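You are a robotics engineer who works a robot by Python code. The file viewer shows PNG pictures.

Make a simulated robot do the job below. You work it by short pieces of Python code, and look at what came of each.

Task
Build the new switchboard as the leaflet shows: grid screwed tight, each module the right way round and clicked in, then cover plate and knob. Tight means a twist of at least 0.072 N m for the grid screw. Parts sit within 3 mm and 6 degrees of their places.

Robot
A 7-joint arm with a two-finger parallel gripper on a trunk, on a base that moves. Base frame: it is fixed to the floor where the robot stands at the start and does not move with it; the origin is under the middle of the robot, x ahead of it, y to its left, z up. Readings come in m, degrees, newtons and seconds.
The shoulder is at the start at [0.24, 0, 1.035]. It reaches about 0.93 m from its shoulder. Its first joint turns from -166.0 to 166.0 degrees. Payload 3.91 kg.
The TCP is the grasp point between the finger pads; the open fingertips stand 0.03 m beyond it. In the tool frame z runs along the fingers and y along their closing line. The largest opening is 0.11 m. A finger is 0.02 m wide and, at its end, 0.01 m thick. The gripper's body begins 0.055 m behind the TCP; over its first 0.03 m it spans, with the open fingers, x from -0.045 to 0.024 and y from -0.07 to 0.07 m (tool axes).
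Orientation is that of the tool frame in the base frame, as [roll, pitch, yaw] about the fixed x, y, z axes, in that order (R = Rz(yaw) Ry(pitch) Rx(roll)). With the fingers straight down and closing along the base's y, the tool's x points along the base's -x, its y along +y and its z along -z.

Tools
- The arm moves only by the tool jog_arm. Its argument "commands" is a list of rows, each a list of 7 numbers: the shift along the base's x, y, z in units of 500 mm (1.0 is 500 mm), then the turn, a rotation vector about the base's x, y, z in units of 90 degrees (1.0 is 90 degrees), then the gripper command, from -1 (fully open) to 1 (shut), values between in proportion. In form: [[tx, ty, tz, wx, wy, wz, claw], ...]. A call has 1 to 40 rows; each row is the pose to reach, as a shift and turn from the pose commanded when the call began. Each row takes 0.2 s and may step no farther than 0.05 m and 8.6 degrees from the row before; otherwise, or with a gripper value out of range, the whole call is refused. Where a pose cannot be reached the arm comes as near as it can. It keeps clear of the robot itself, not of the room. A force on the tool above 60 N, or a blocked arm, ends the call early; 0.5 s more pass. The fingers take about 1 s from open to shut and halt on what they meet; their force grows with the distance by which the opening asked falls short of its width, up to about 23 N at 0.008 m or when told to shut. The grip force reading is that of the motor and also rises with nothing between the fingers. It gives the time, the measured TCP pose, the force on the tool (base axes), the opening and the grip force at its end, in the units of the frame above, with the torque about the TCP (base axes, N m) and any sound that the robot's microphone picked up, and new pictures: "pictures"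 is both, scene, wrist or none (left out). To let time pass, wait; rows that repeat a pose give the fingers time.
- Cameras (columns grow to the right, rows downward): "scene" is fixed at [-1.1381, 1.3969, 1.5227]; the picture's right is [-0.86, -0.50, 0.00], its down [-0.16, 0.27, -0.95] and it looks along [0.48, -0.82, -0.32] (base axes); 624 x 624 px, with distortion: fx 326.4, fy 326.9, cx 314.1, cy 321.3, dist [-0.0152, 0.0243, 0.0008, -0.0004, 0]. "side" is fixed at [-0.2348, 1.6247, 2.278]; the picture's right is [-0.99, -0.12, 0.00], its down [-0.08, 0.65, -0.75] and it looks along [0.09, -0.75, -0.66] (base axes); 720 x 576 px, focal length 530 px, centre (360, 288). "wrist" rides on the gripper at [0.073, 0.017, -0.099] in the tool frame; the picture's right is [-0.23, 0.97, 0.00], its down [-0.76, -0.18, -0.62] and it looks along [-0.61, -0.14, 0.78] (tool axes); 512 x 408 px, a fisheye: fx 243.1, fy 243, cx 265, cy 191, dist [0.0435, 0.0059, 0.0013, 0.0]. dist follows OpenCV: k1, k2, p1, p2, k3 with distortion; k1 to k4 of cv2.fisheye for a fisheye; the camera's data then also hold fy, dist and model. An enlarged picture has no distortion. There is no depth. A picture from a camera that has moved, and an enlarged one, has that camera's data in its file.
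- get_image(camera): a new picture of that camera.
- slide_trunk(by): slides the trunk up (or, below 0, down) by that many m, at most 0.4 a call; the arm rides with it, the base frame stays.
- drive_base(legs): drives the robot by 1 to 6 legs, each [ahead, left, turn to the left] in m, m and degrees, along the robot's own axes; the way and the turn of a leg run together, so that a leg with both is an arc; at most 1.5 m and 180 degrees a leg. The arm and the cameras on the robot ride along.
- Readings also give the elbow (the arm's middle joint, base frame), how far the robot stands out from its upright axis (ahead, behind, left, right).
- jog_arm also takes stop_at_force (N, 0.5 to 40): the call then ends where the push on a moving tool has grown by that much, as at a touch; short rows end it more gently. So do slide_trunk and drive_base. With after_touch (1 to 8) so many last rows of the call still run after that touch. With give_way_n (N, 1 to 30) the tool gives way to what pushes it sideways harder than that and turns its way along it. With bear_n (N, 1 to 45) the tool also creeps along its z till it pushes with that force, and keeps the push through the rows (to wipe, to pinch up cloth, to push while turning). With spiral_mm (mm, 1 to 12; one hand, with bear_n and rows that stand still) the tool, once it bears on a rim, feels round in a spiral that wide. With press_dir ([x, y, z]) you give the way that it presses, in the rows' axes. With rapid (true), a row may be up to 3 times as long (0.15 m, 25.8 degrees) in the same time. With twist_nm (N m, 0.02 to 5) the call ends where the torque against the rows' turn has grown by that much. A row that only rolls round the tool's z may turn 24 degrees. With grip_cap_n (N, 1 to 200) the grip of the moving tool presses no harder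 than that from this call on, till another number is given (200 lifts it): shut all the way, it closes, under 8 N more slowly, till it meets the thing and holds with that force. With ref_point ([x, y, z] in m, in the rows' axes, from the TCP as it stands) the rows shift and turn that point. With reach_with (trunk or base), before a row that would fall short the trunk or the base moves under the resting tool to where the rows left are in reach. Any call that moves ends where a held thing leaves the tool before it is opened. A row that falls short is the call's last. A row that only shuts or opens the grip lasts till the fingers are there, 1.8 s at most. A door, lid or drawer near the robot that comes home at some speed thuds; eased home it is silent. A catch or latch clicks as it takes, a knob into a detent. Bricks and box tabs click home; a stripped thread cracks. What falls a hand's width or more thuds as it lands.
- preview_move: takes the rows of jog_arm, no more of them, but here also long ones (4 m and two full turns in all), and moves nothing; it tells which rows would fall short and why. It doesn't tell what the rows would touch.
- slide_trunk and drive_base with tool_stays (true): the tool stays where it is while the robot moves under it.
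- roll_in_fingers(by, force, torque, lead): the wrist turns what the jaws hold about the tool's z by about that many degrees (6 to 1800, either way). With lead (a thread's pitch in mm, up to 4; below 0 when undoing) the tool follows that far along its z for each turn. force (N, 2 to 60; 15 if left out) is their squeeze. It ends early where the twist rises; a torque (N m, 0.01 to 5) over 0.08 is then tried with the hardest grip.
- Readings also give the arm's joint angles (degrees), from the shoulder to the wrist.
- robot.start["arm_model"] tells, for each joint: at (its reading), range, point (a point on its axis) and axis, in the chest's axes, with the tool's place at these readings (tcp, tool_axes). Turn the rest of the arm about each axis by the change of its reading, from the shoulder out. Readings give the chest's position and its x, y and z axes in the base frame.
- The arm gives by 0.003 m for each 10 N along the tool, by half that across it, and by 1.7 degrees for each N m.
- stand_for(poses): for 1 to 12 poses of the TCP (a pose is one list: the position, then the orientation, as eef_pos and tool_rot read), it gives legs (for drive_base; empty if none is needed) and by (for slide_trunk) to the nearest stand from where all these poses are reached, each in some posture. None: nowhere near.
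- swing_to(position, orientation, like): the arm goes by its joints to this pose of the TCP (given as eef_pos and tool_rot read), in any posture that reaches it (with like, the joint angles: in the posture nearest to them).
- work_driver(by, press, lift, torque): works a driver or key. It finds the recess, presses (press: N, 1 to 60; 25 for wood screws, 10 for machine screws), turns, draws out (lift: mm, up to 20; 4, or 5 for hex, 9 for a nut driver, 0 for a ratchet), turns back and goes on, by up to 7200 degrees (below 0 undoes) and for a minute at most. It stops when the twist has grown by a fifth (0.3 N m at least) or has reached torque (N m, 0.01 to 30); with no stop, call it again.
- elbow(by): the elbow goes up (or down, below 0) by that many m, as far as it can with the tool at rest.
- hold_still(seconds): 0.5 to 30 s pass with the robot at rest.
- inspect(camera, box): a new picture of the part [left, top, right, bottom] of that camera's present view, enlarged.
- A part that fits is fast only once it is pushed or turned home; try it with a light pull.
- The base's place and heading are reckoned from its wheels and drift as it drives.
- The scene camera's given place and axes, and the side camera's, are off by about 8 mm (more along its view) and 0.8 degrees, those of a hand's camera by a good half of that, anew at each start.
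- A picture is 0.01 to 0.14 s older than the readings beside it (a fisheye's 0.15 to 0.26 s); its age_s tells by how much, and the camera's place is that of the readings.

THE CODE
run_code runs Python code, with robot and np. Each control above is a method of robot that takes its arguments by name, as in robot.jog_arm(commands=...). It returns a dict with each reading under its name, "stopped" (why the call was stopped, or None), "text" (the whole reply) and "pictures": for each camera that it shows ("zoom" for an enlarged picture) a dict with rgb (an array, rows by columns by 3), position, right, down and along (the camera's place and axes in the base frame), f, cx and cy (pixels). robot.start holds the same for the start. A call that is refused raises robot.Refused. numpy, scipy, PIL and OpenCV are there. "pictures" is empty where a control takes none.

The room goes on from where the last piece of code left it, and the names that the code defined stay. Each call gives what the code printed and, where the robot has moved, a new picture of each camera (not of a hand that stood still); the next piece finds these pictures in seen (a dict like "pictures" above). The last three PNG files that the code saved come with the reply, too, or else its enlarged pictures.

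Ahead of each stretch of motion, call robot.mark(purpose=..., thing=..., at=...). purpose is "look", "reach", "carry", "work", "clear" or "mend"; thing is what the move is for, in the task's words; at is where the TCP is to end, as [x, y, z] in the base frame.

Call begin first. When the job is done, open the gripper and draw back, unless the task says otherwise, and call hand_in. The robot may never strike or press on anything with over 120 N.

Request:
begin()

```text
The code runs in /workdir/runs/start0.
time_s: 0.0
eef_pos: [0.462, -0.3045, 1.1326]
tool_rot: [-180.0, 0.0, -180.0]
force: [0.0, 0.3, 0.1]
moment: [0.02, 0.01, 0.0]
finger_gap: 0.1103
gripper_force: 0.1
joint angles: [-8.6, 115.3, 59.3, 107.2, 55.0, 108.3, 68.5]
elbow: [0.5545, 0.0197, 1.207]
trunk travel left (down, up): [-0.55, 0.132]
robot x, y, heading: [-0.0, -0.0027, 0.3]
stands out: [0.633, 0.34, 0.34, 0.375]
chest position: [0.1394, 0.0, 1.0345]
chest axes: [[1.0, 0.0, 0.0], [0.0, 1.0, 0.0], [0.0, 0.0, 1.0]]
at 0 s; pictures: scene, wrist, side
```

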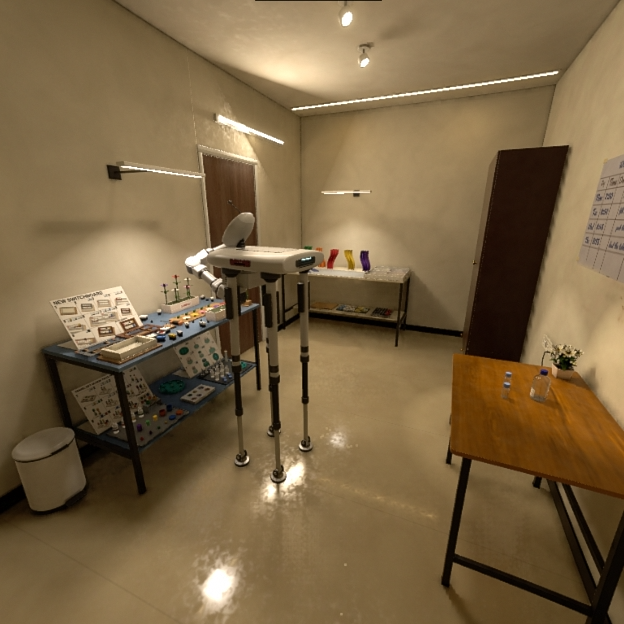

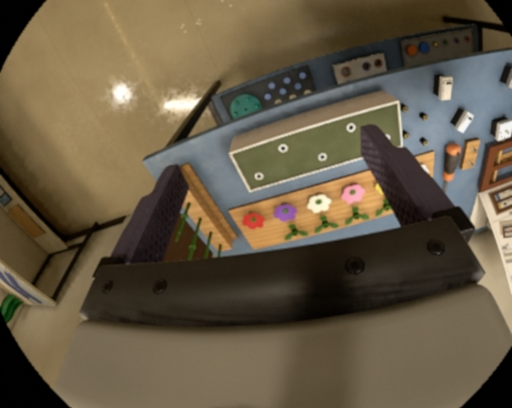

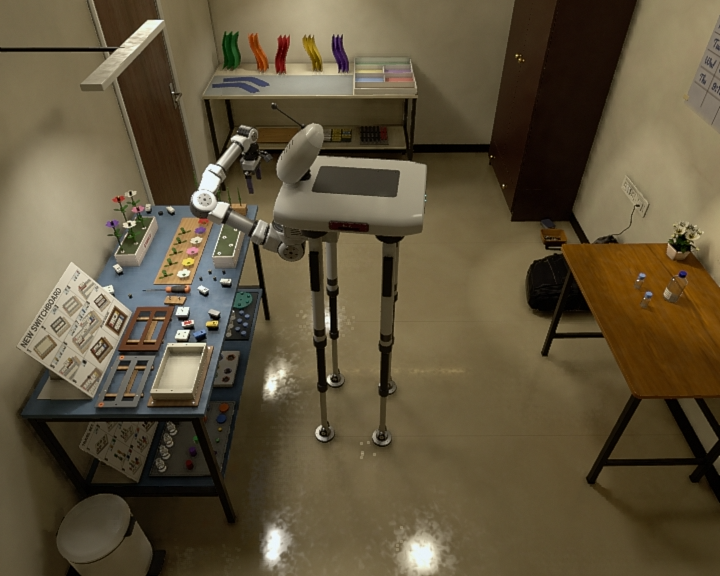

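```python
import json
print({k:(v if k!='pictures' else list(v.keys())) for k,v in robot.start.items()})
for k,v in robot.start['pictures'].items():
    print(k,{a:b for a,b in v.items() if a!='rgb'})
r1=robot.inspect(camera='scene',box=[40,275,160,375])
r2=robot.inspect(camera='side',box=[10,255,150,405])
r3=robot.inspect(camera='side',box=[90,270,240,420])
print(r1['text'])
print({a:b for a,b in r1['pictures']['zoom'].items() if a!='rgb'})
```

```text
{'stopped': None, 'text': 'time_s: 0.0\neef_pos: [0.462, -0.3045, 1.1326]\ntool_rot: [-180.0, 0.0, -180.0]\nforce: [0.0, 0.3, 0.1]\nmoment: [0.02, 0.01, 0.0]\nfinger_gap: 0.1103\ngripper_force: 0.1\njoint angles: [-8.6, 115.3, 59.3, 107.2, 55.0, 108.3, 68.5]\nelbow: [0.5545, 0.0197, 1.207]\ntrunk travel left (down, up): [-0.55, 0.132]\nrobot x, y, heading: [-0.0, -0.0027, 0.3]\nstands out: [0.633, 0.34, 0.34, 0.375]\nchest position: [0.1394, 0.0, 1.0345]\nchest axes: [[1.0, 0.0, 0.0], [0.0, 1.0, 0.0], [0.0, 0.0, 1.0]]', 'time_s': 0.0, 'eef_pos': [0.462, -0.3045, 1.1326], 'tool_rot': [-180.0, 0.0, -180.0], 'force': [0.0, 0.3, 0.1], 'moment': [0.02, 0.01, 0.0], 'finger_gap': 0.1103, 'gripper_force': 0.1, 'joint angles': [-8.6, 115.3, 59.3, 107.2, 55.0, 108.3, 68.5], 'elbow': [0.5545, 0.0197, 1.207], 'trunk travel left (down, up)': [-0.55, 0.132], 'robot x, y, heading': [-0.0, -0.0027, 0.3], 'stands out': [0.633, 0.34, 0.34, 0.375], 'chest position': [0.1394, 0.0, 1.0345], 'chest axes': [[1.0, 0.0, 0.0], [0.0, 1.0, 0.0], [0.0, 0.0, 1.0]], 'pictures': ['scene', 'wrist', 'side'], 'arm_model': {'at': [-8.62, 115.29, 59.34, 107.24, 55.0, 108.28, 68.53], 'range': [[-164.0, 164.0], [-66.0, 124.0], [-147.0, 147.0], [2.0, 147.0], [-164.0, 164.0], [-115.0, 115.0], [-172.0, 172.0]], 'point': [[0.1, 0.0, 0.1], [0.1, 0.0, 0.0], [0.1965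, 0.0146, 0.0461], [0.4188, 0.0177, 0.1701], [0.4079, -0.0888, 0.2254], [0.3229, -0.3051, 0.3022], [0.3229, -0.3051, 0.2322]], 'axis': [[0.0, 0.0, -1.0], [0.15, -0.9887, 0.0], [0.8939, 0.1356, 0.4273], [0.4398, -0.449, -0.7778], [-0.3474, -0.8837, 0.3137], [0.9307, -0.3659, 0.0001], [0.0001, 0.0, -1.0]], 'slides': [False, False, False, False, False, False, False], 'tcp': [0.3229, -0.3051, 0.0972], 'tool_axes': [[-1.0, -0.0001, -0.0001], [-0.0001, 1.0, 0.0], [0.0001, 0.0, -1.0]]}}
scene {'position': array([-1.1381,  1.3969,  1.5227]), 'right': array([-0.8645, -0.5027,  0.    ]), 'down': array([-0.1594,  0.2741, -0.9484]), 'along': array([ 0.4767, -0.8199, -0.3171]), 'f': 326.4, 'cx': 314.1, 'cy': 321.3, 'fy': 326.9, 'dist': array([-0.0152,  0.0243,  0.0008, -0.0004,  0.    ]), 'model': 'radial', 'age_s': 0.034}
wrist {'position': array([ 0.3889, -0.2887,  1.231 ]), 'right': array([ 2.265e-01,  9.740e-01, -5.000e-04]), 'down': array([ 0.762 , -0.1769,  0.623 ]), 'along': array([ 0.6067, -0.1415, -0.7822]), 'f': 243.1, 'cx': 265.0, 'cy': 191.0, 'fy': 243.0, 'dist': array([0.0435, 0.0059, 0.0013, 0.    ]), 'model': 'fisheye', 'age_s': 0.198}
side {'position': array([-0.2348,  1.6247,  2.278 ]), 'right': array([-0.9923, -0.124 ,  0.    ]), 'down': array([-0.0816,  0.6528, -0.7531]), 'along': array([ 0.0934, -0.7473, -0.6579]), 'f': 529.7, 'cx': 360.0, 'cy': 288.0, 'age_s': 0.035}
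5.24 times; it has an f, cx and cy of its own
{'position': array([-1.1381,  1.3969,  1.5227]), 'right': array([-0.8645, -0.5027,  0.    ]), 'down': array([-0.1594,  0.2741, -0.9484]), 'along': array([ 0.4767, -0.8199, -0.3171]), 'f': 1709.9, 'cx': 1432.3, 'cy': 293.0, 'age_s': 0.034}
at 0 s; pictures: 002_zoom.png, 003_zoom.png, 004_zoom.png
```

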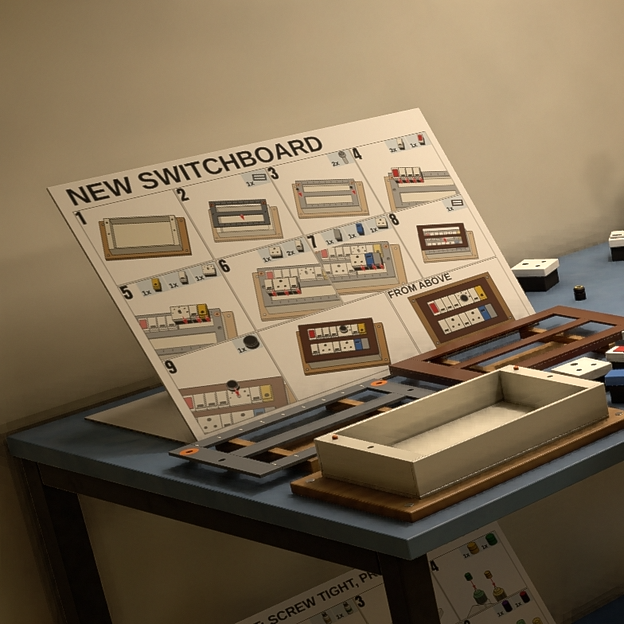

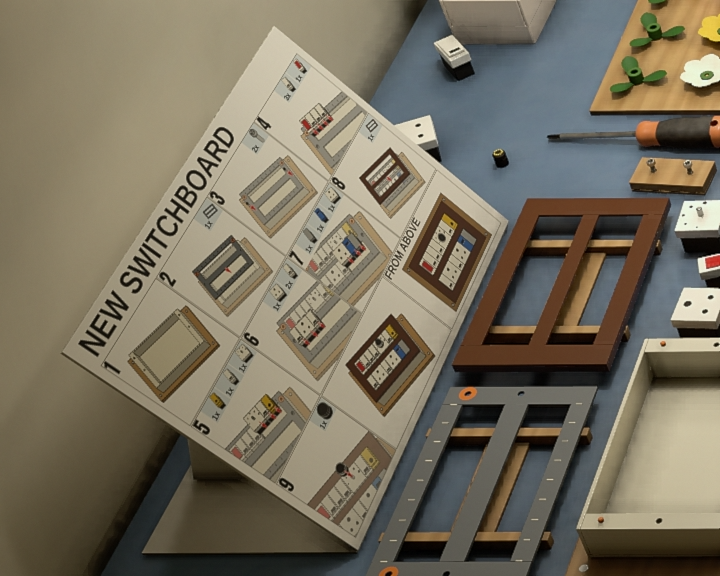

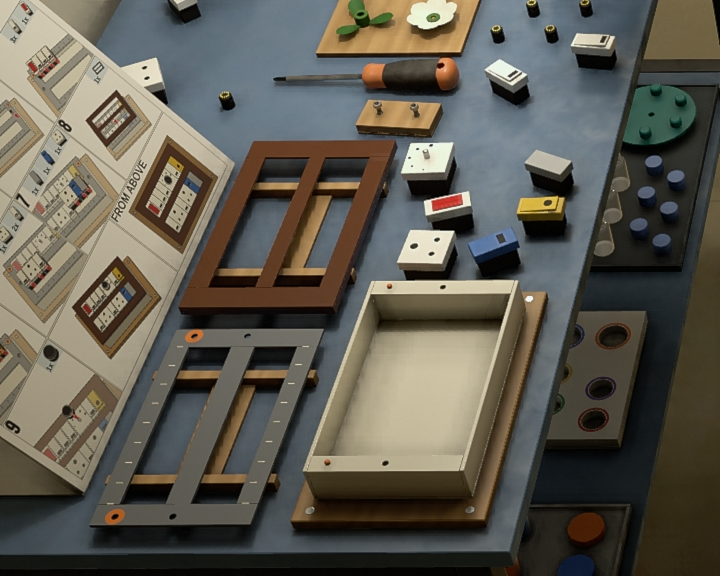

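```python
import cv2
from PIL import Image
def save(n,a): Image.fromarray(np.ascontiguousarray(a).astype(np.uint8)).save(n)
def zoom(cam,box): return robot.inspect(camera=cam,box=list(box))['pictures']['zoom']
def ray(p,u,v):
    if p.get('model')=='fisheye':
        K=np.array([[p['f'],0,p['cx']],[0,p['fy'],p['cy']],[0,0,1.]])
        xy=cv2.fisheye.undistortPoints(np.array([[[u,v]]],float),K,np.array(p['dist'],float))[0,0]
    elif p.get('model')=='radial':
        K=np.array([[p['f'],0,p['cx']],[0,p['fy'],p['cy']],[0,0,1.]])
        xy=cv2.undistortPoints(np.array([[[u,v]]],float),K,np.array(p['dist'],float))[0,0]
    else: xy=((u-p['cx'])/p['f'],(v-p['cy'])/p.get('fy',p['f']))
    d=np.array(p['right'])*xy[0]+np.array(p['down'])*xy[1]+np.array(p['along'])
    return np.array(p['position'],float),d/np.linalg.norm(d)
def proj(p,X):
    X=np.atleast_2d(np.array(X,float))
    Rm=np.array([p['right'],p['down'],p['along']],float)
    c=(X-np.array(p['position']))@Rm.T
    if p.get('model')=='fisheye':
        r=np.hypot(c[:,0],c[:,1]); th=np.arctan2(r,c[:,2]); k=p['dist']
        td=th*(1+k[0]*th**2+k[1]*th**4+k[2]*th**6+k[3]*th**8); s=td/np.maximum(r,1e-9)
        return np.c_[p['f']*c[:,0]*s+p['cx'],p['fy']*c[:,1]*s+p['cy']]
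    x=c[:,0]/c[:,2];y=c[:,1]/c[:,2]
    if p.get('model')=='radial':
        k1,k2,p1,p2,k3=p['dist'];r2=x*x+y*y;s=1+k1*r2+k2*r2**2+k3*r2**3
        x,y=x*s+2*p1*x*y+p2*(r2+2*x*x),y*s+p1*(r2+2*y*y)+2*p2*x*y
    return np.c_[p['f']*x+p['cx'],p.get('fy',p['f'])*y+p['cy']]
def onz(p,u,v,z):
    o,d=ray(p,u,v);return o+d*(z-o[2])/d[2]
def tri(obs):
    A=np.zeros((3,3));b=np.zeros(3);L=[]
    for p,u,v in obs:
        o,d=ray(p,u,v);M=np.eye(3)-np.outer(d,d);A+=M;b+=M@o;L.append((o,M))
    X=np.linalg.solve(A,b);return X,[float(np.linalg.norm(M@(X-o))) for o,M in L]
sc=zoom('scene',[46,276,150,380]); s1=zoom('side',[12,258,132,354]); s2=zoom('side',[12,310,132,406])
print(sc['f'],s1['f'],sc['rgb'].shape,s1['rgb'].shape)
save('a.png',sc['rgb']);save('b.png',s1['rgb']);save('c.png',s2['rgb'])
```

```text
1957.0 3177.9 (624, 624, 3) (576, 720, 3)
at 0 s; pictures: a.png, b.png, c.png
```

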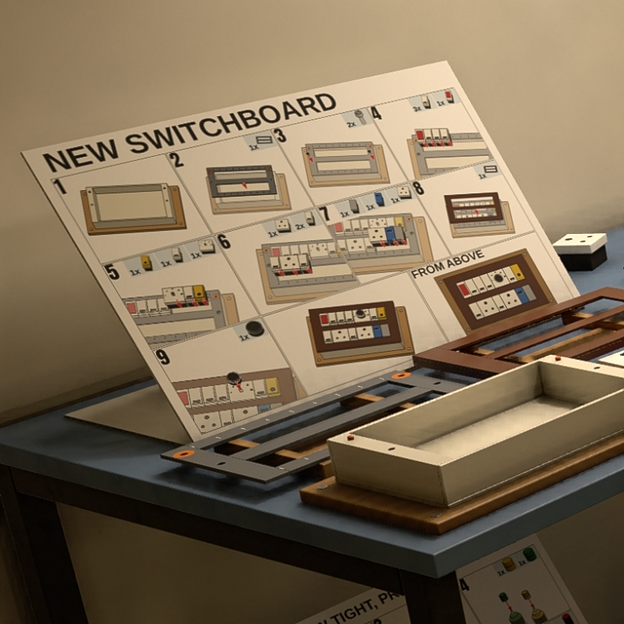

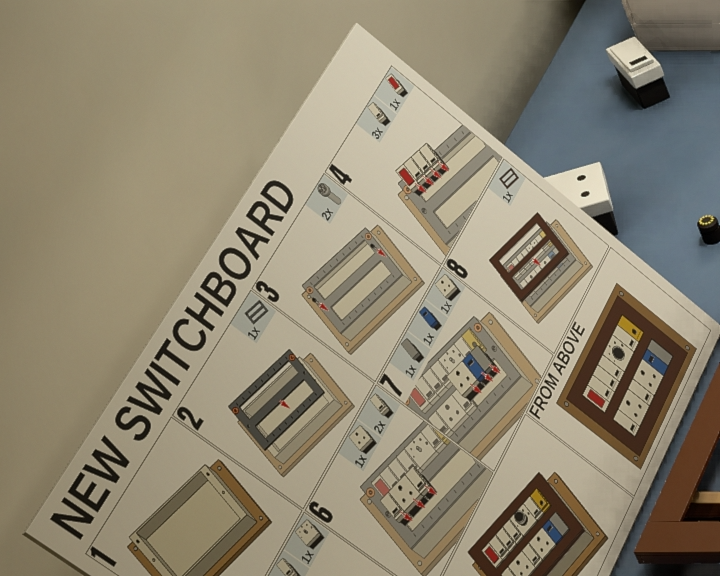

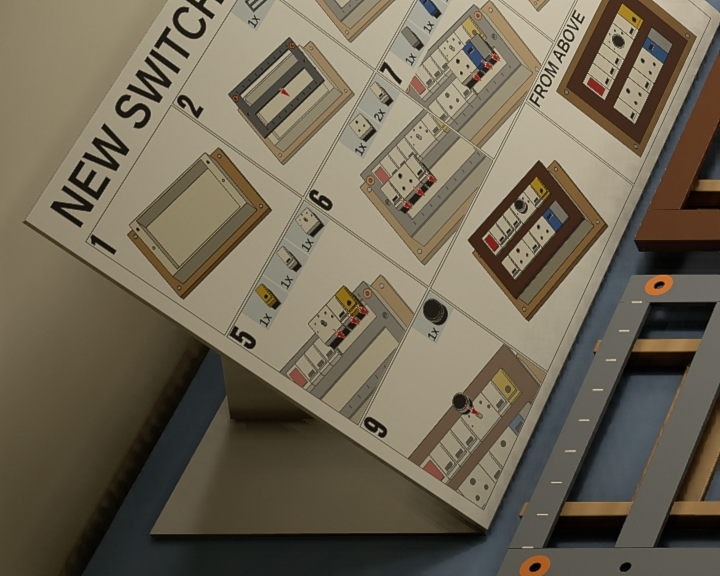

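```python
def zavg(cam,box,n=3):
    ps=[zoom(cam,box) for i in range(n)]
    p=dict(ps[0]);p['rgb']=np.mean([q['rgb'].astype(float) for q in ps],0);return p
s3=zavg('side',[30,280,150,376],4)
def toN(p,u,v): return ((u-p['cx'])/p['f'],(v-p['cy'])/p['f'])
cor=np.array([toN(s1,24,533),toN(s1,357,23),toN(s1,727,329),toN(s2,487,534)])
pix=cor*s3['f']+[s3['cx'],s3['cy']]
W,H=2400,1800
Hm=cv2.getPerspectiveTransform(pix.astype(np.float32),np.float32([[0,0],[W,0],[W,H],[0,H]]))
out=cv2.warpPerspective(s3['rgb'].astype(np.float32),Hm,(W,H),flags=cv2.INTER_LANCZOS4)
out=np.clip(out*1.35,0,255)
save('a.png',cv2.resize(out,(1600,1200),interpolation=cv2.INTER_AREA))
save('b.png',out[1200:1800,1500:2400])
save('c.png',out[700:1300,0:1800])
```

```text
at 0 s; pictures: a.png, b.png, c.png
```

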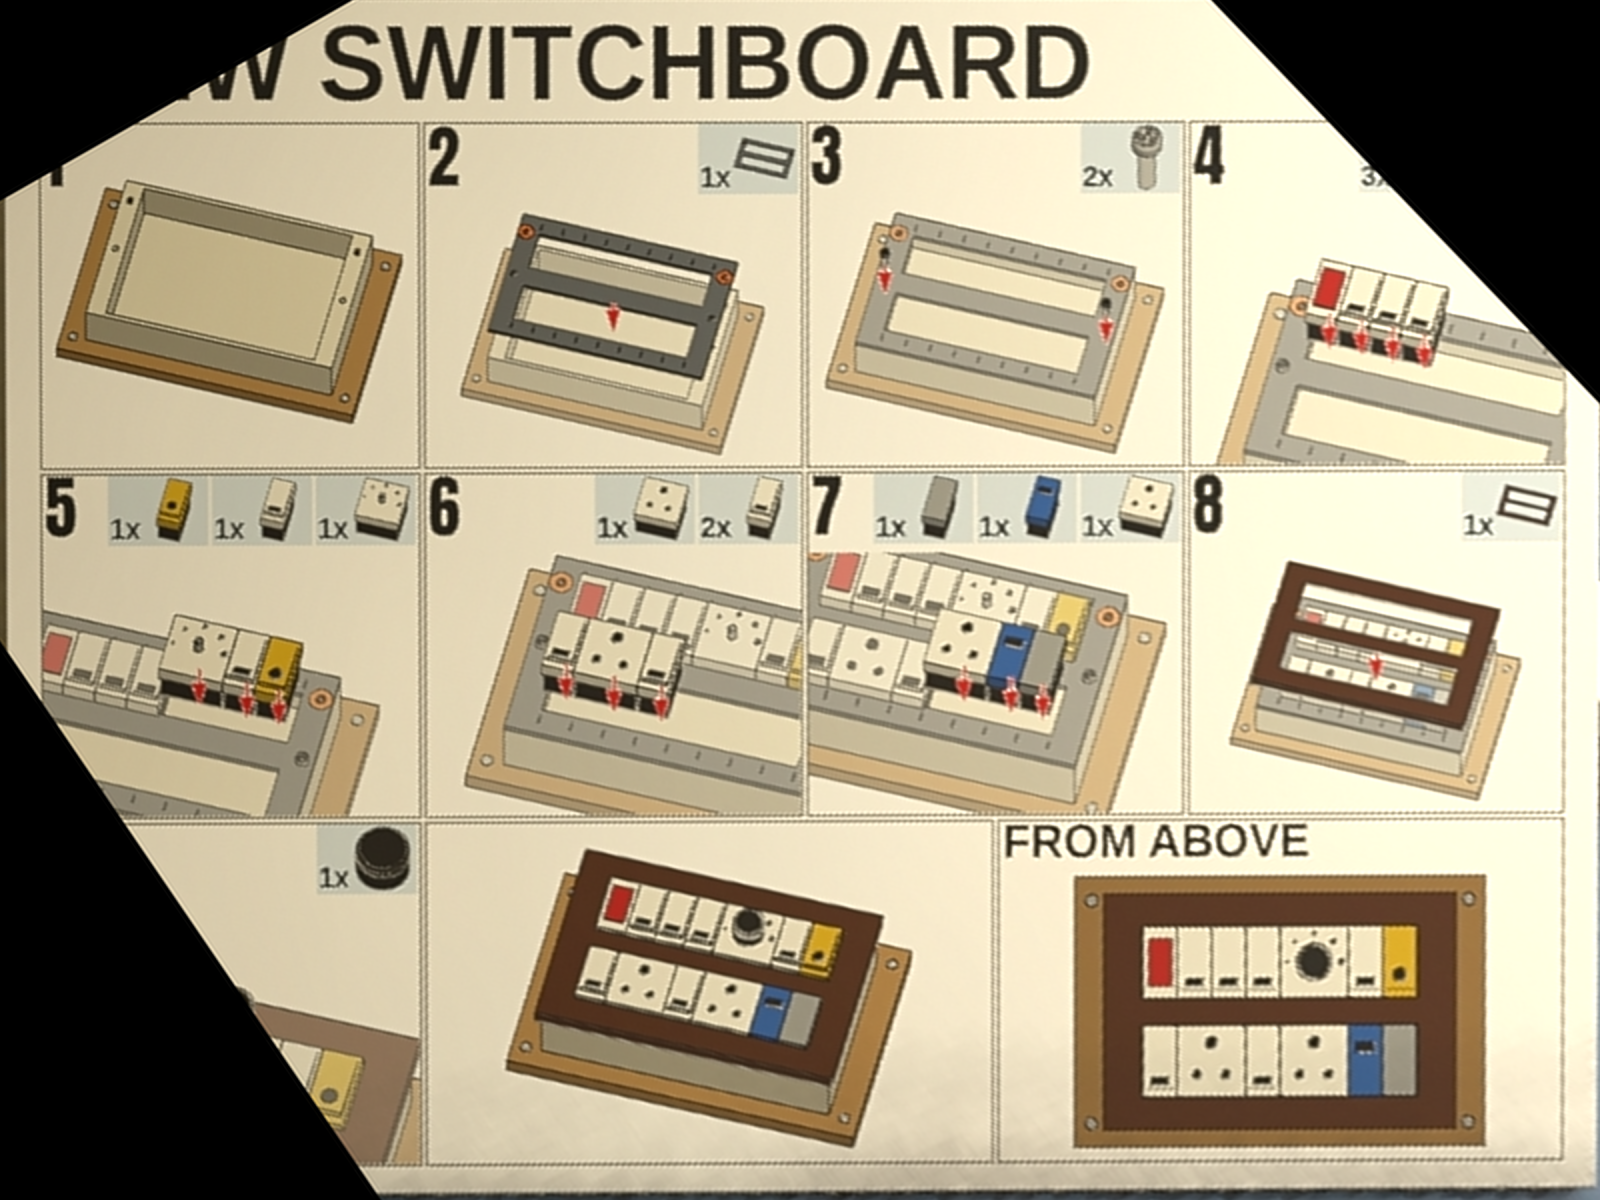

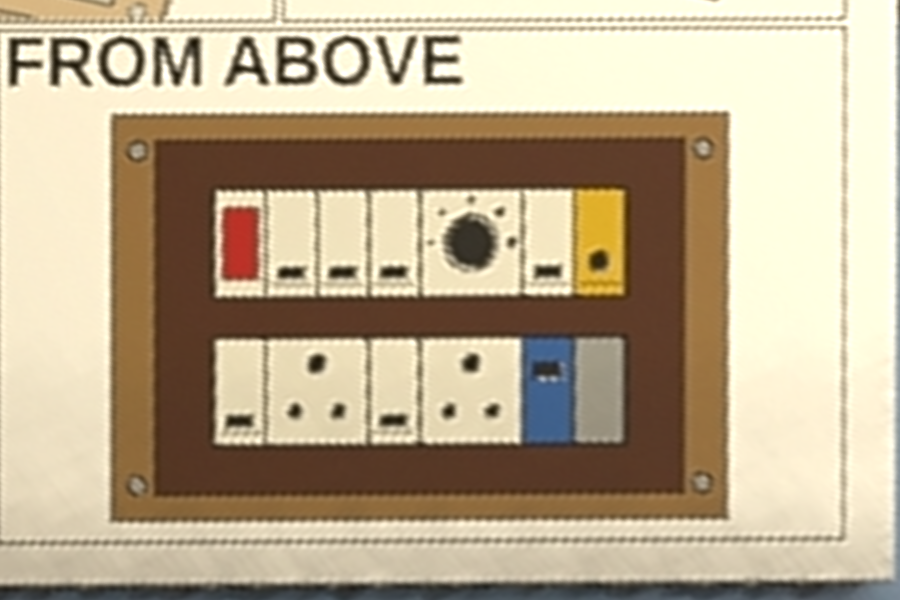

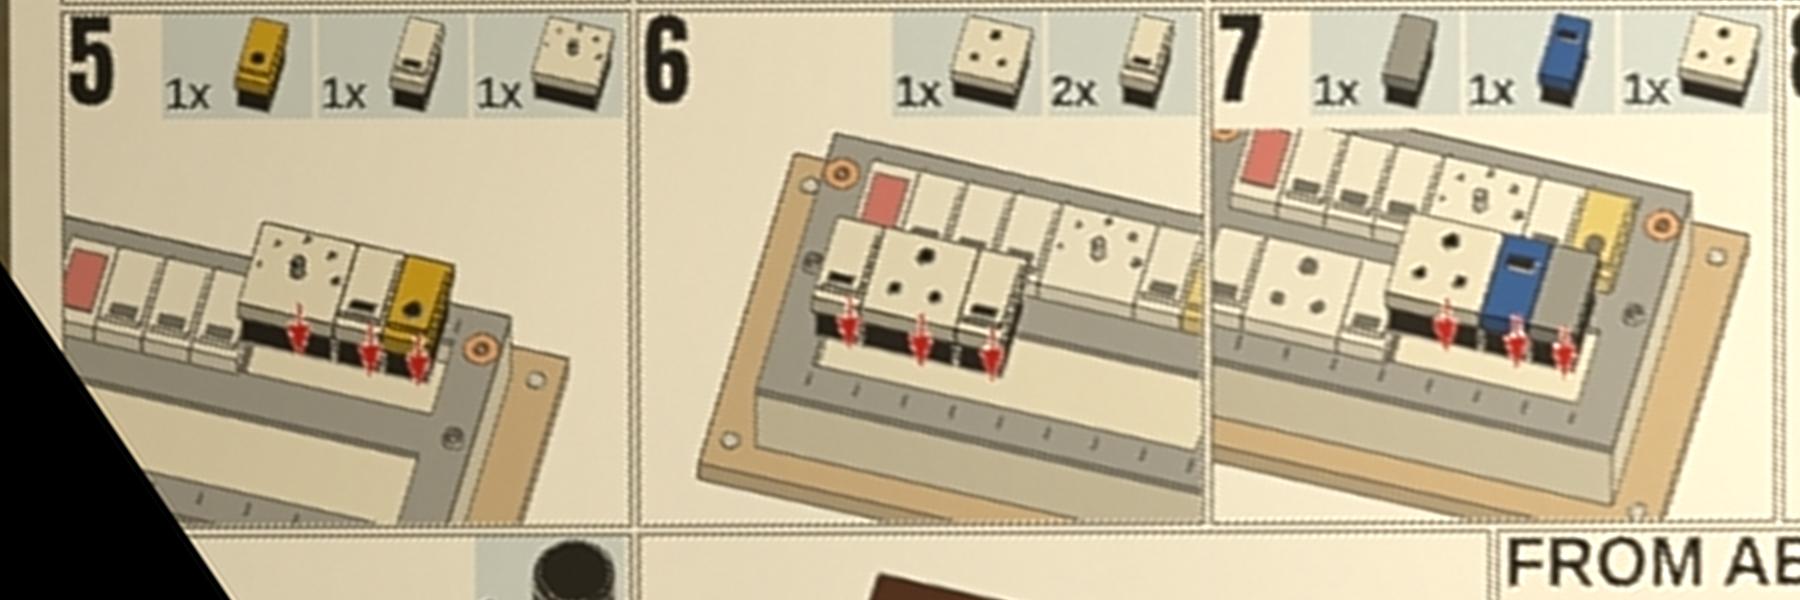

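```python
A=zavg('side',[90,320,210,416]);B=zavg('side',[140,255,260,351]);C=zavg('side',[95,180,215,276])
save('a.png',cv2.resize(A['rgb'],None,fx=2,fy=2,interpolation=cv2.INTER_CUBIC).clip(0,255))
save('b.png',cv2.resize(B['rgb'],None,fx=2,fy=2,interpolation=cv2.INTER_CUBIC).clip(0,255))
save('c.png',cv2.resize(C['rgb'],None,fx=2,fy=2,interpolation=cv2.INTER_CUBIC).clip(0,255))
```

```text
at 0 s; pictures: a.png, b.png, c.png
```

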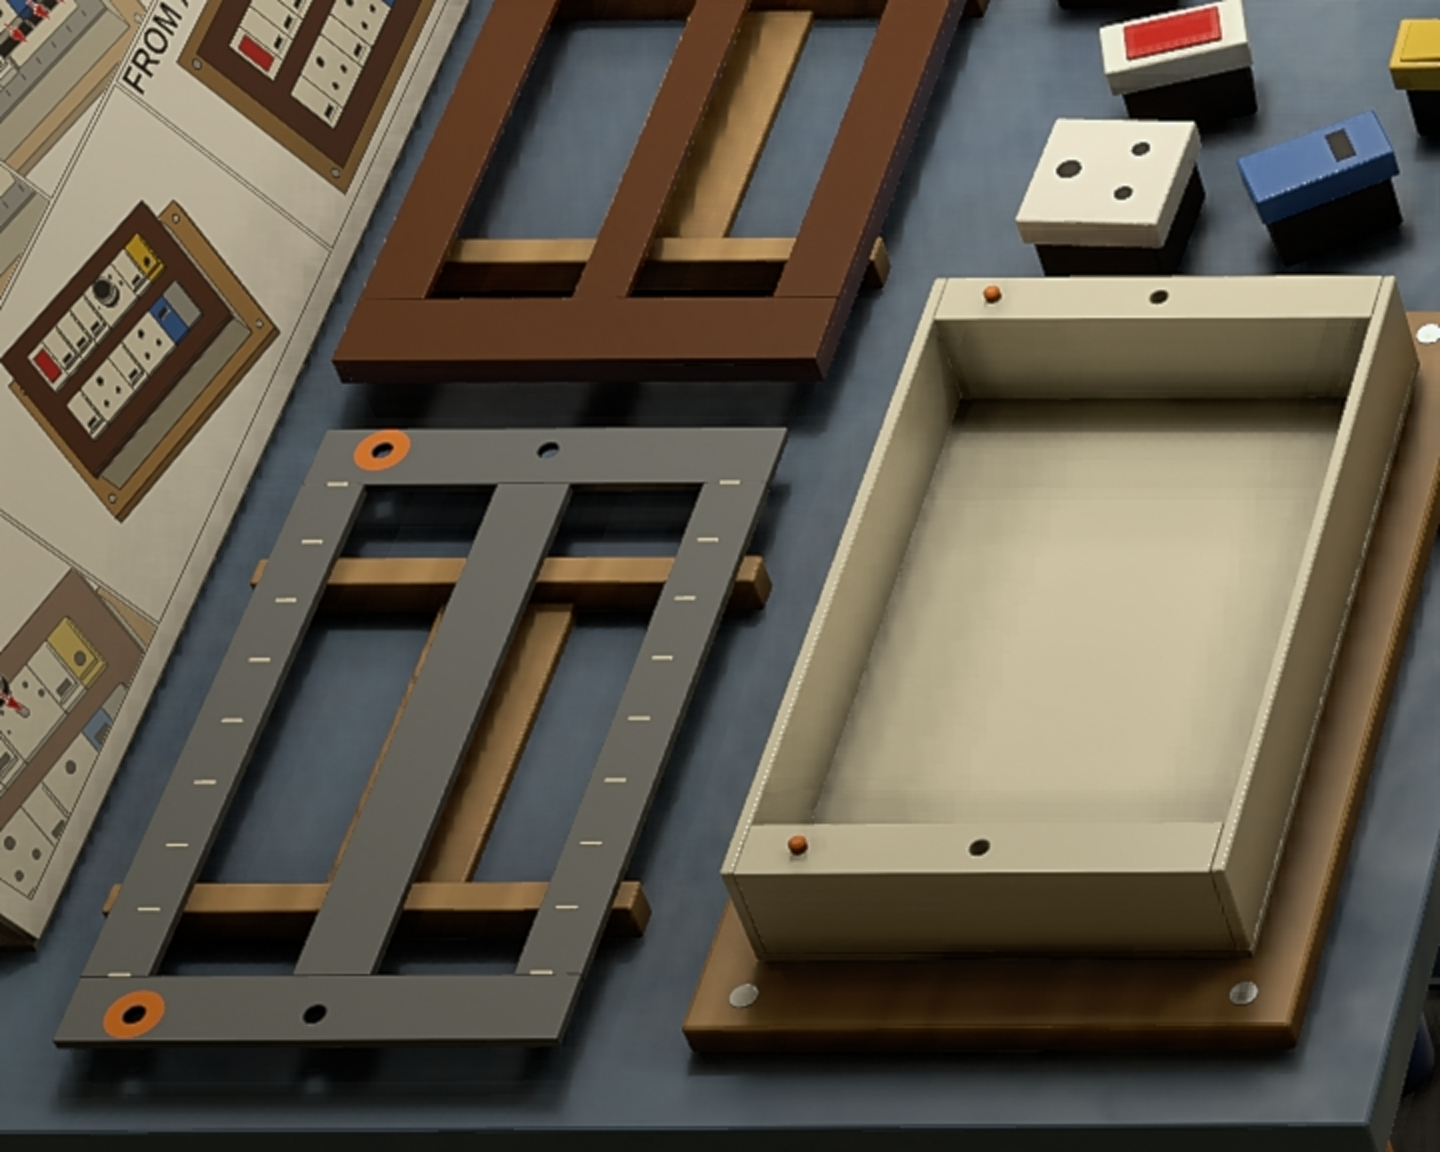

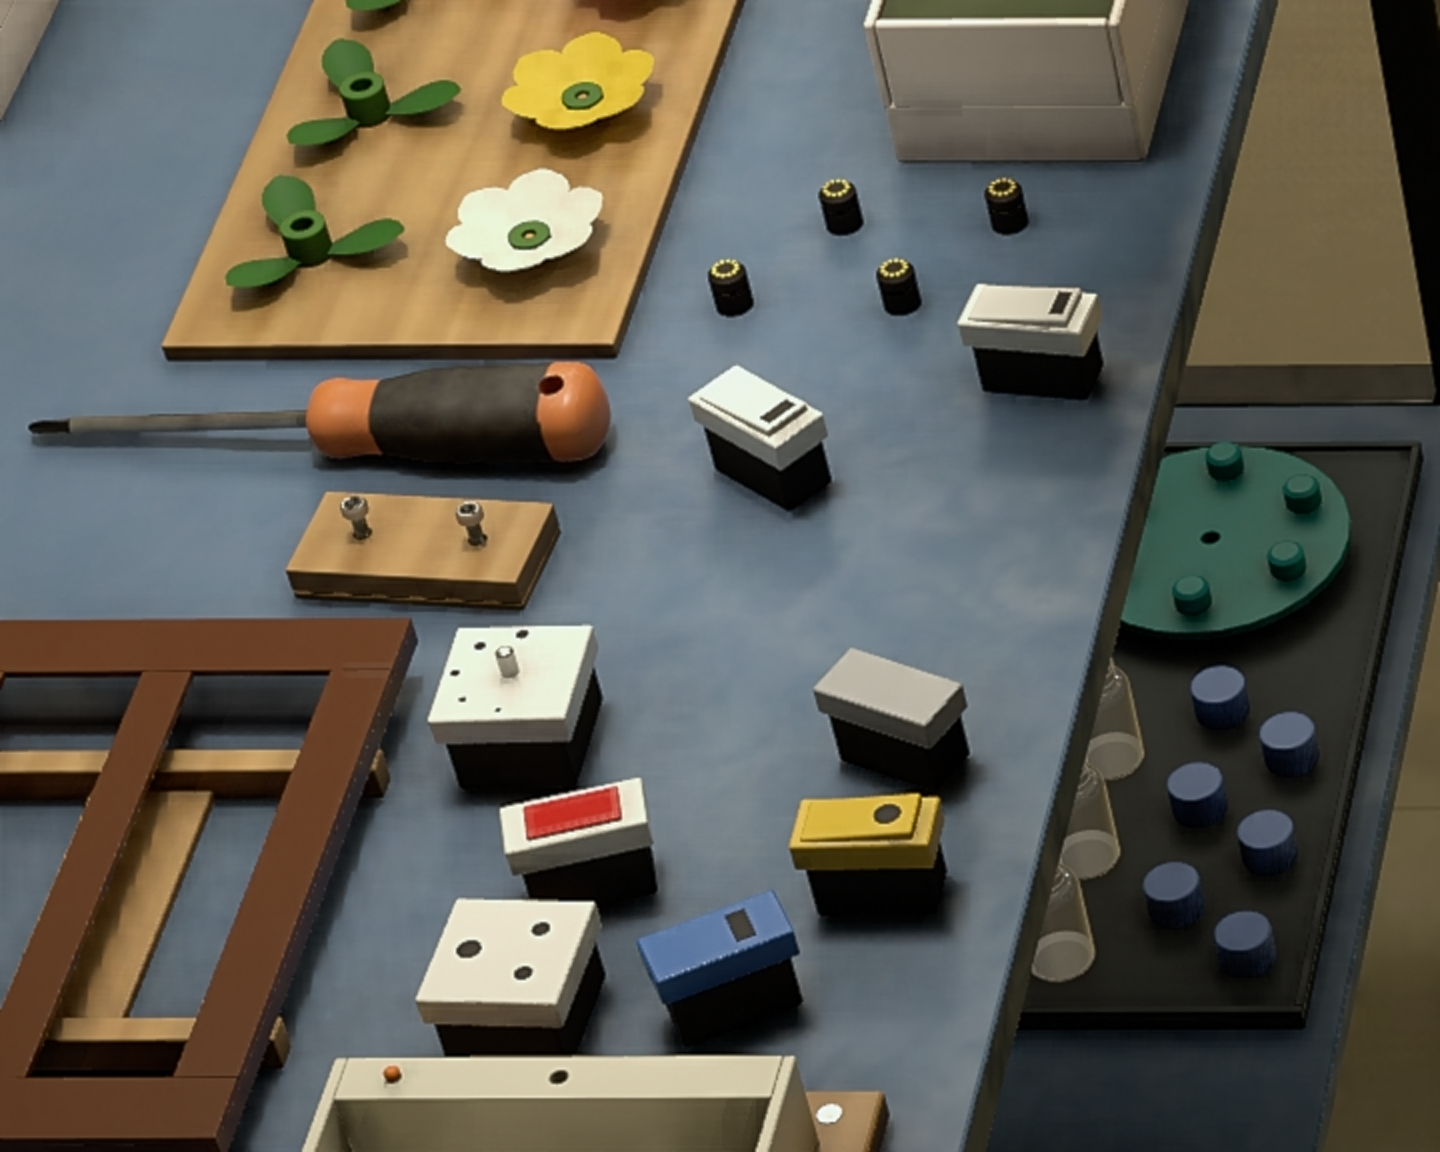

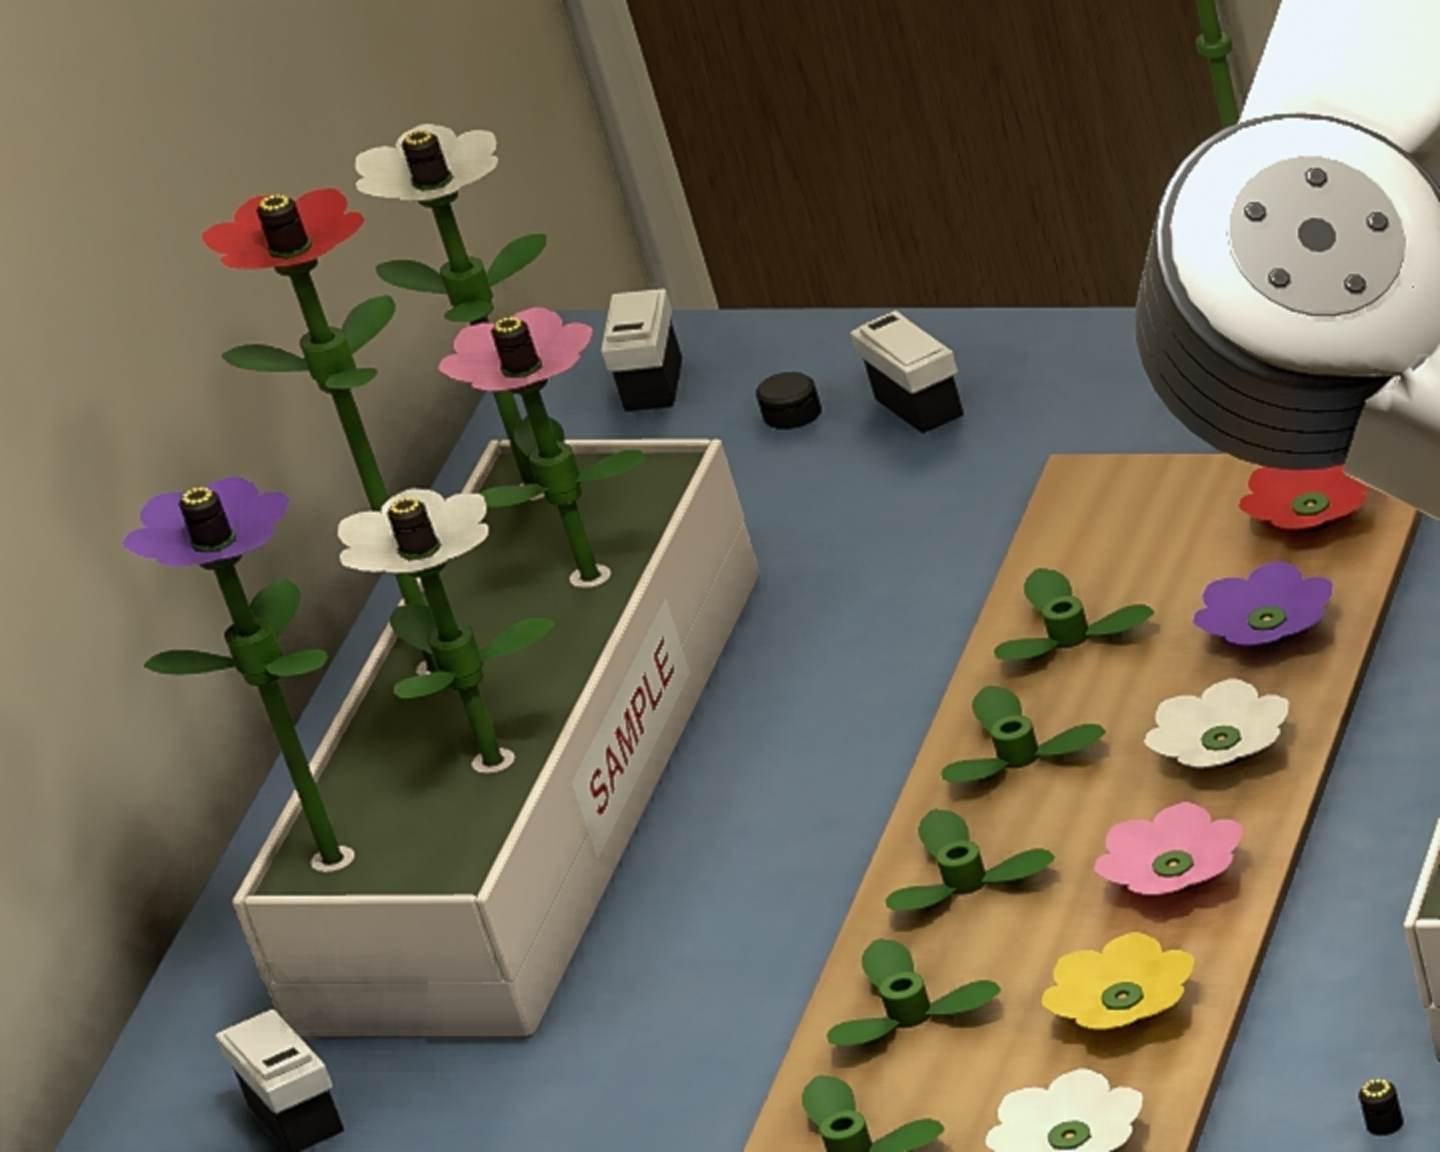

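```python
D=zavg('scene',[70,290,174,394]);E=zavg('scene',[130,260,234,364]);F=zavg('side',[70,230,190,326])
def up(p,s=2): return cv2.resize(p['rgb'].astype(np.float32),None,fx=s,fy=s,interpolation=cv2.INTER_CUBIC).clip(0,255)
save('a.png',up(D));save('b.png',up(E));save('c.png',up(F))
```

```text
at 0 s; pictures: a.png, b.png, c.png
```

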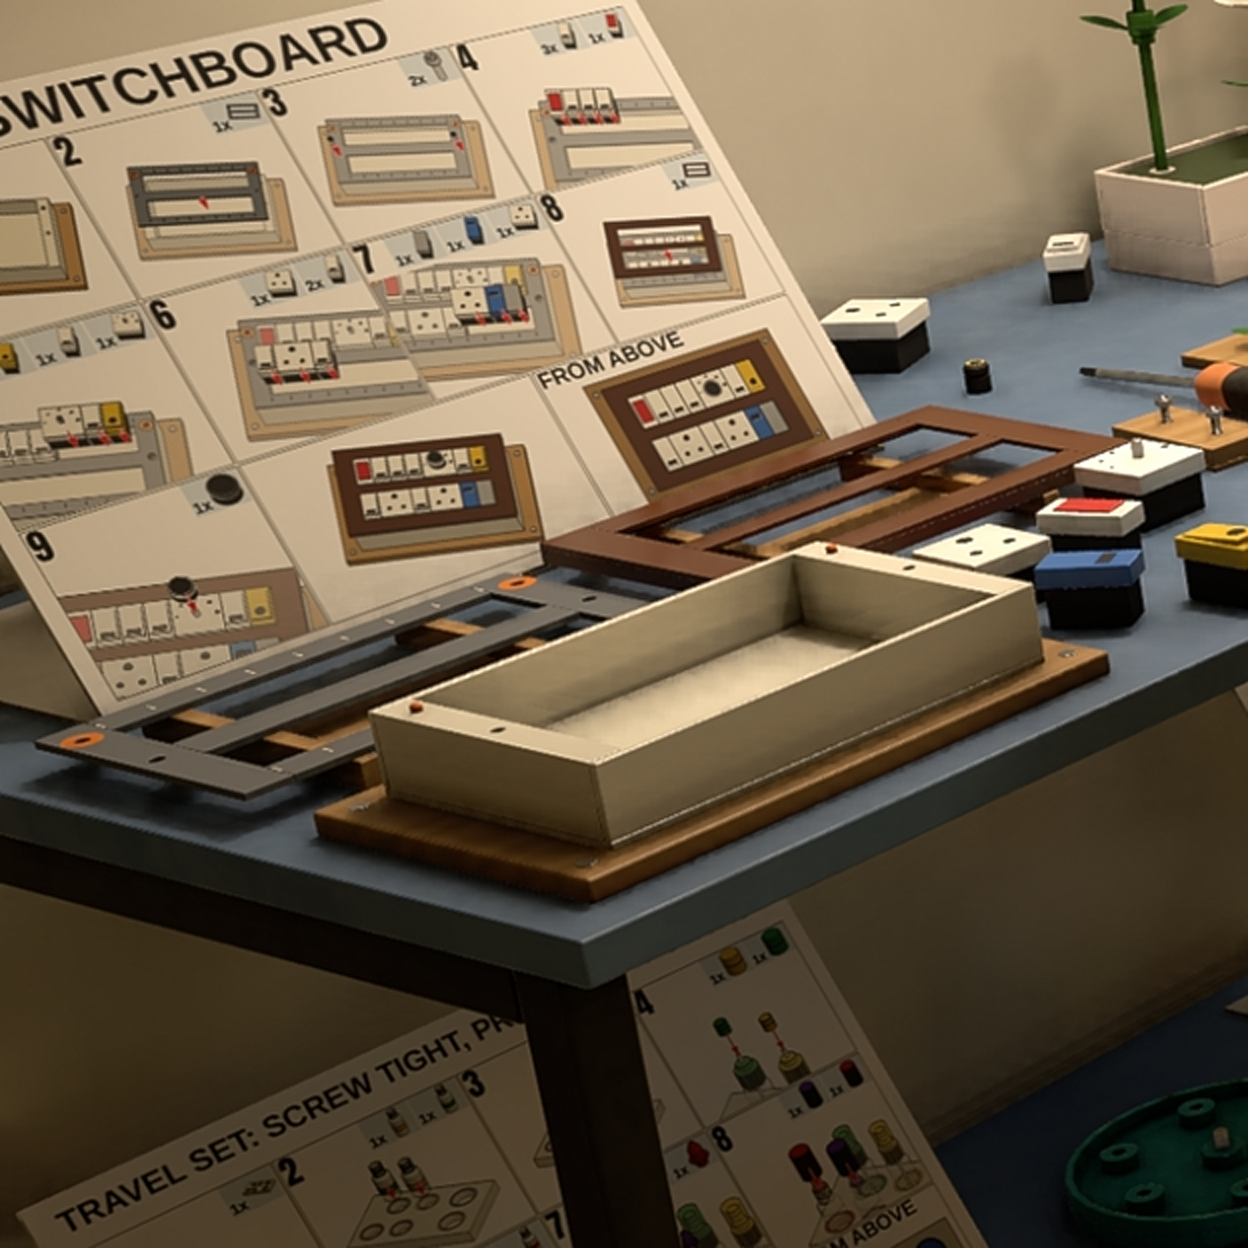

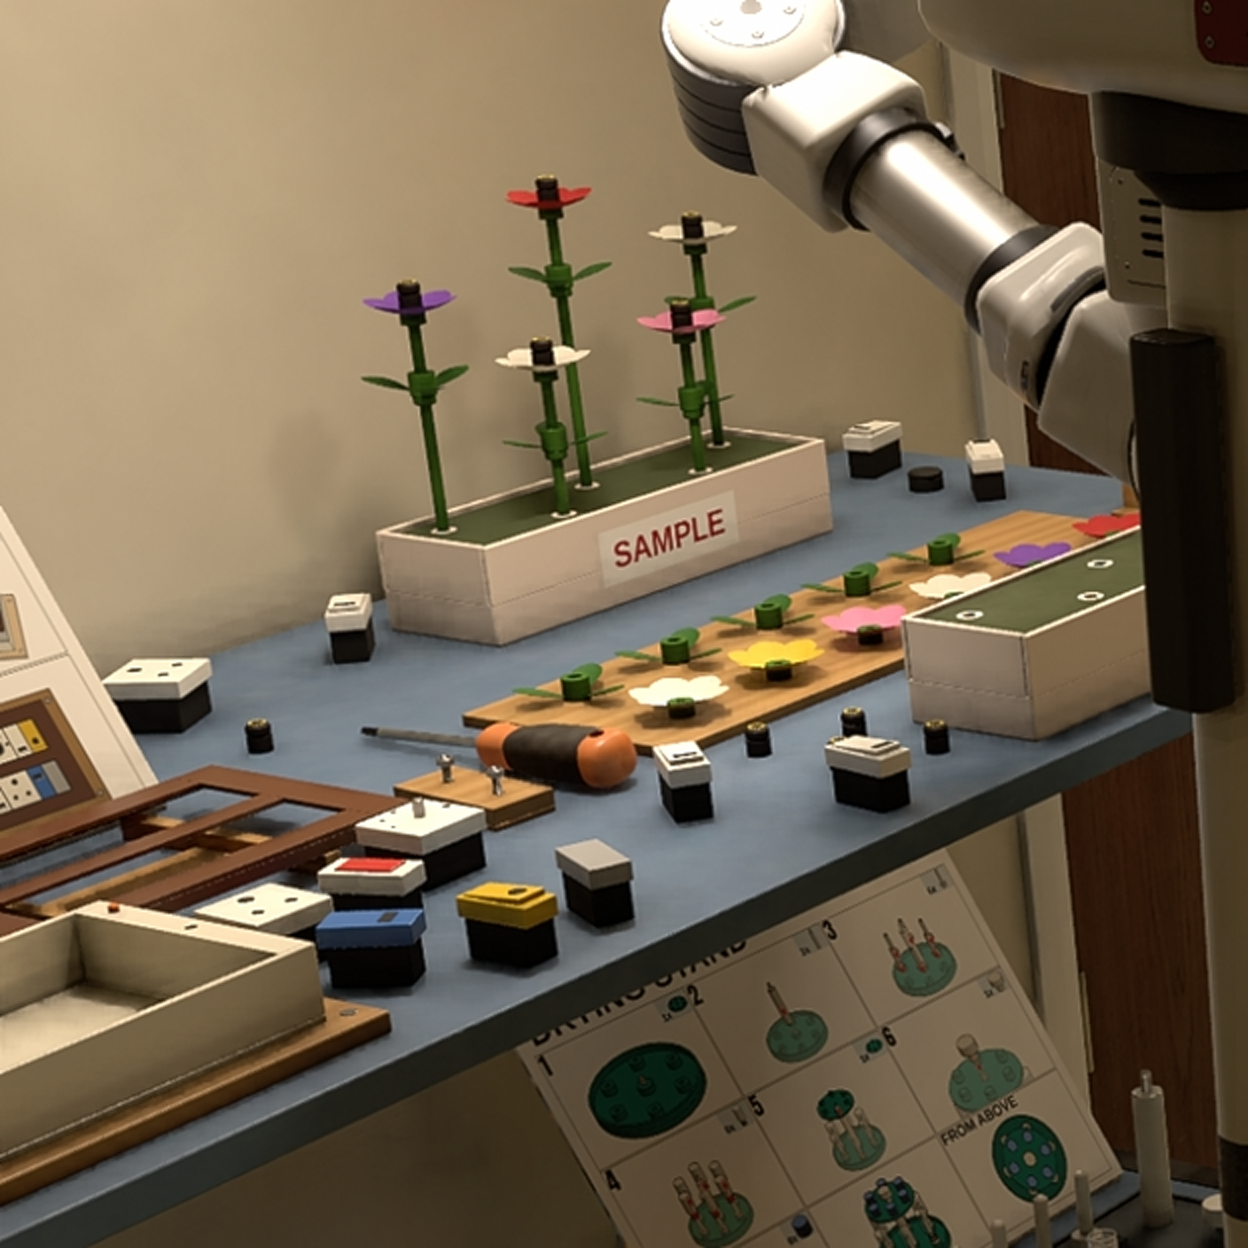

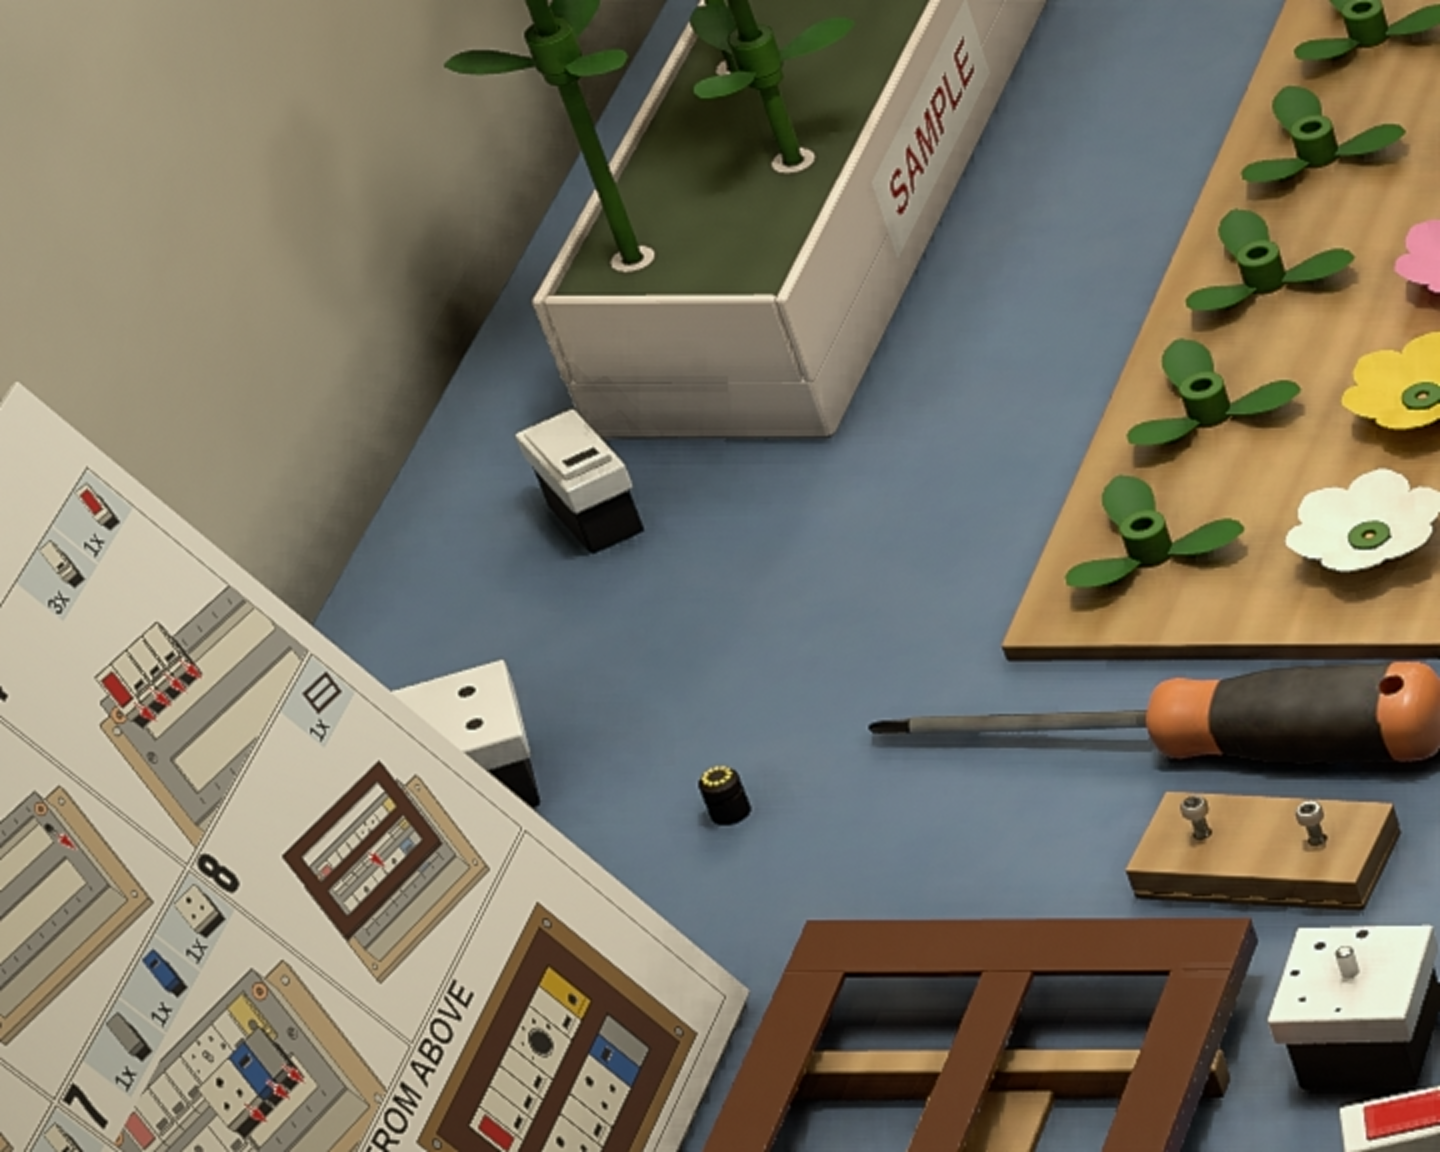

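```python
G=zavg('side',[170,180,290,276]);Wz=zavg('wrist',[392,40,512,200]);Wz2=zavg('wrist',[130,100,330,270])
save('a.png',up(G));save('b.png',up(Wz));save('c.png',up(Wz2))
print({a:b for a,b in Wz.items() if a!='rgb'},Wz['rgb'].shape)
```

```text
{'position': array([ 0.3889, -0.2887,  1.231 ]), 'right': array([ 2.265e-01,  9.740e-01, -5.000e-04]), 'down': array([ 0.762 , -0.1769,  0.623 ]), 'along': array([ 0.6067, -0.1415, -0.7822]), 'f': 433.1, 'cx': -246.1, 'cy': 476.1, 'age_s': 0.198} (512, 512, 3)
at 0 s; pictures: a.png, b.png, c.png
```

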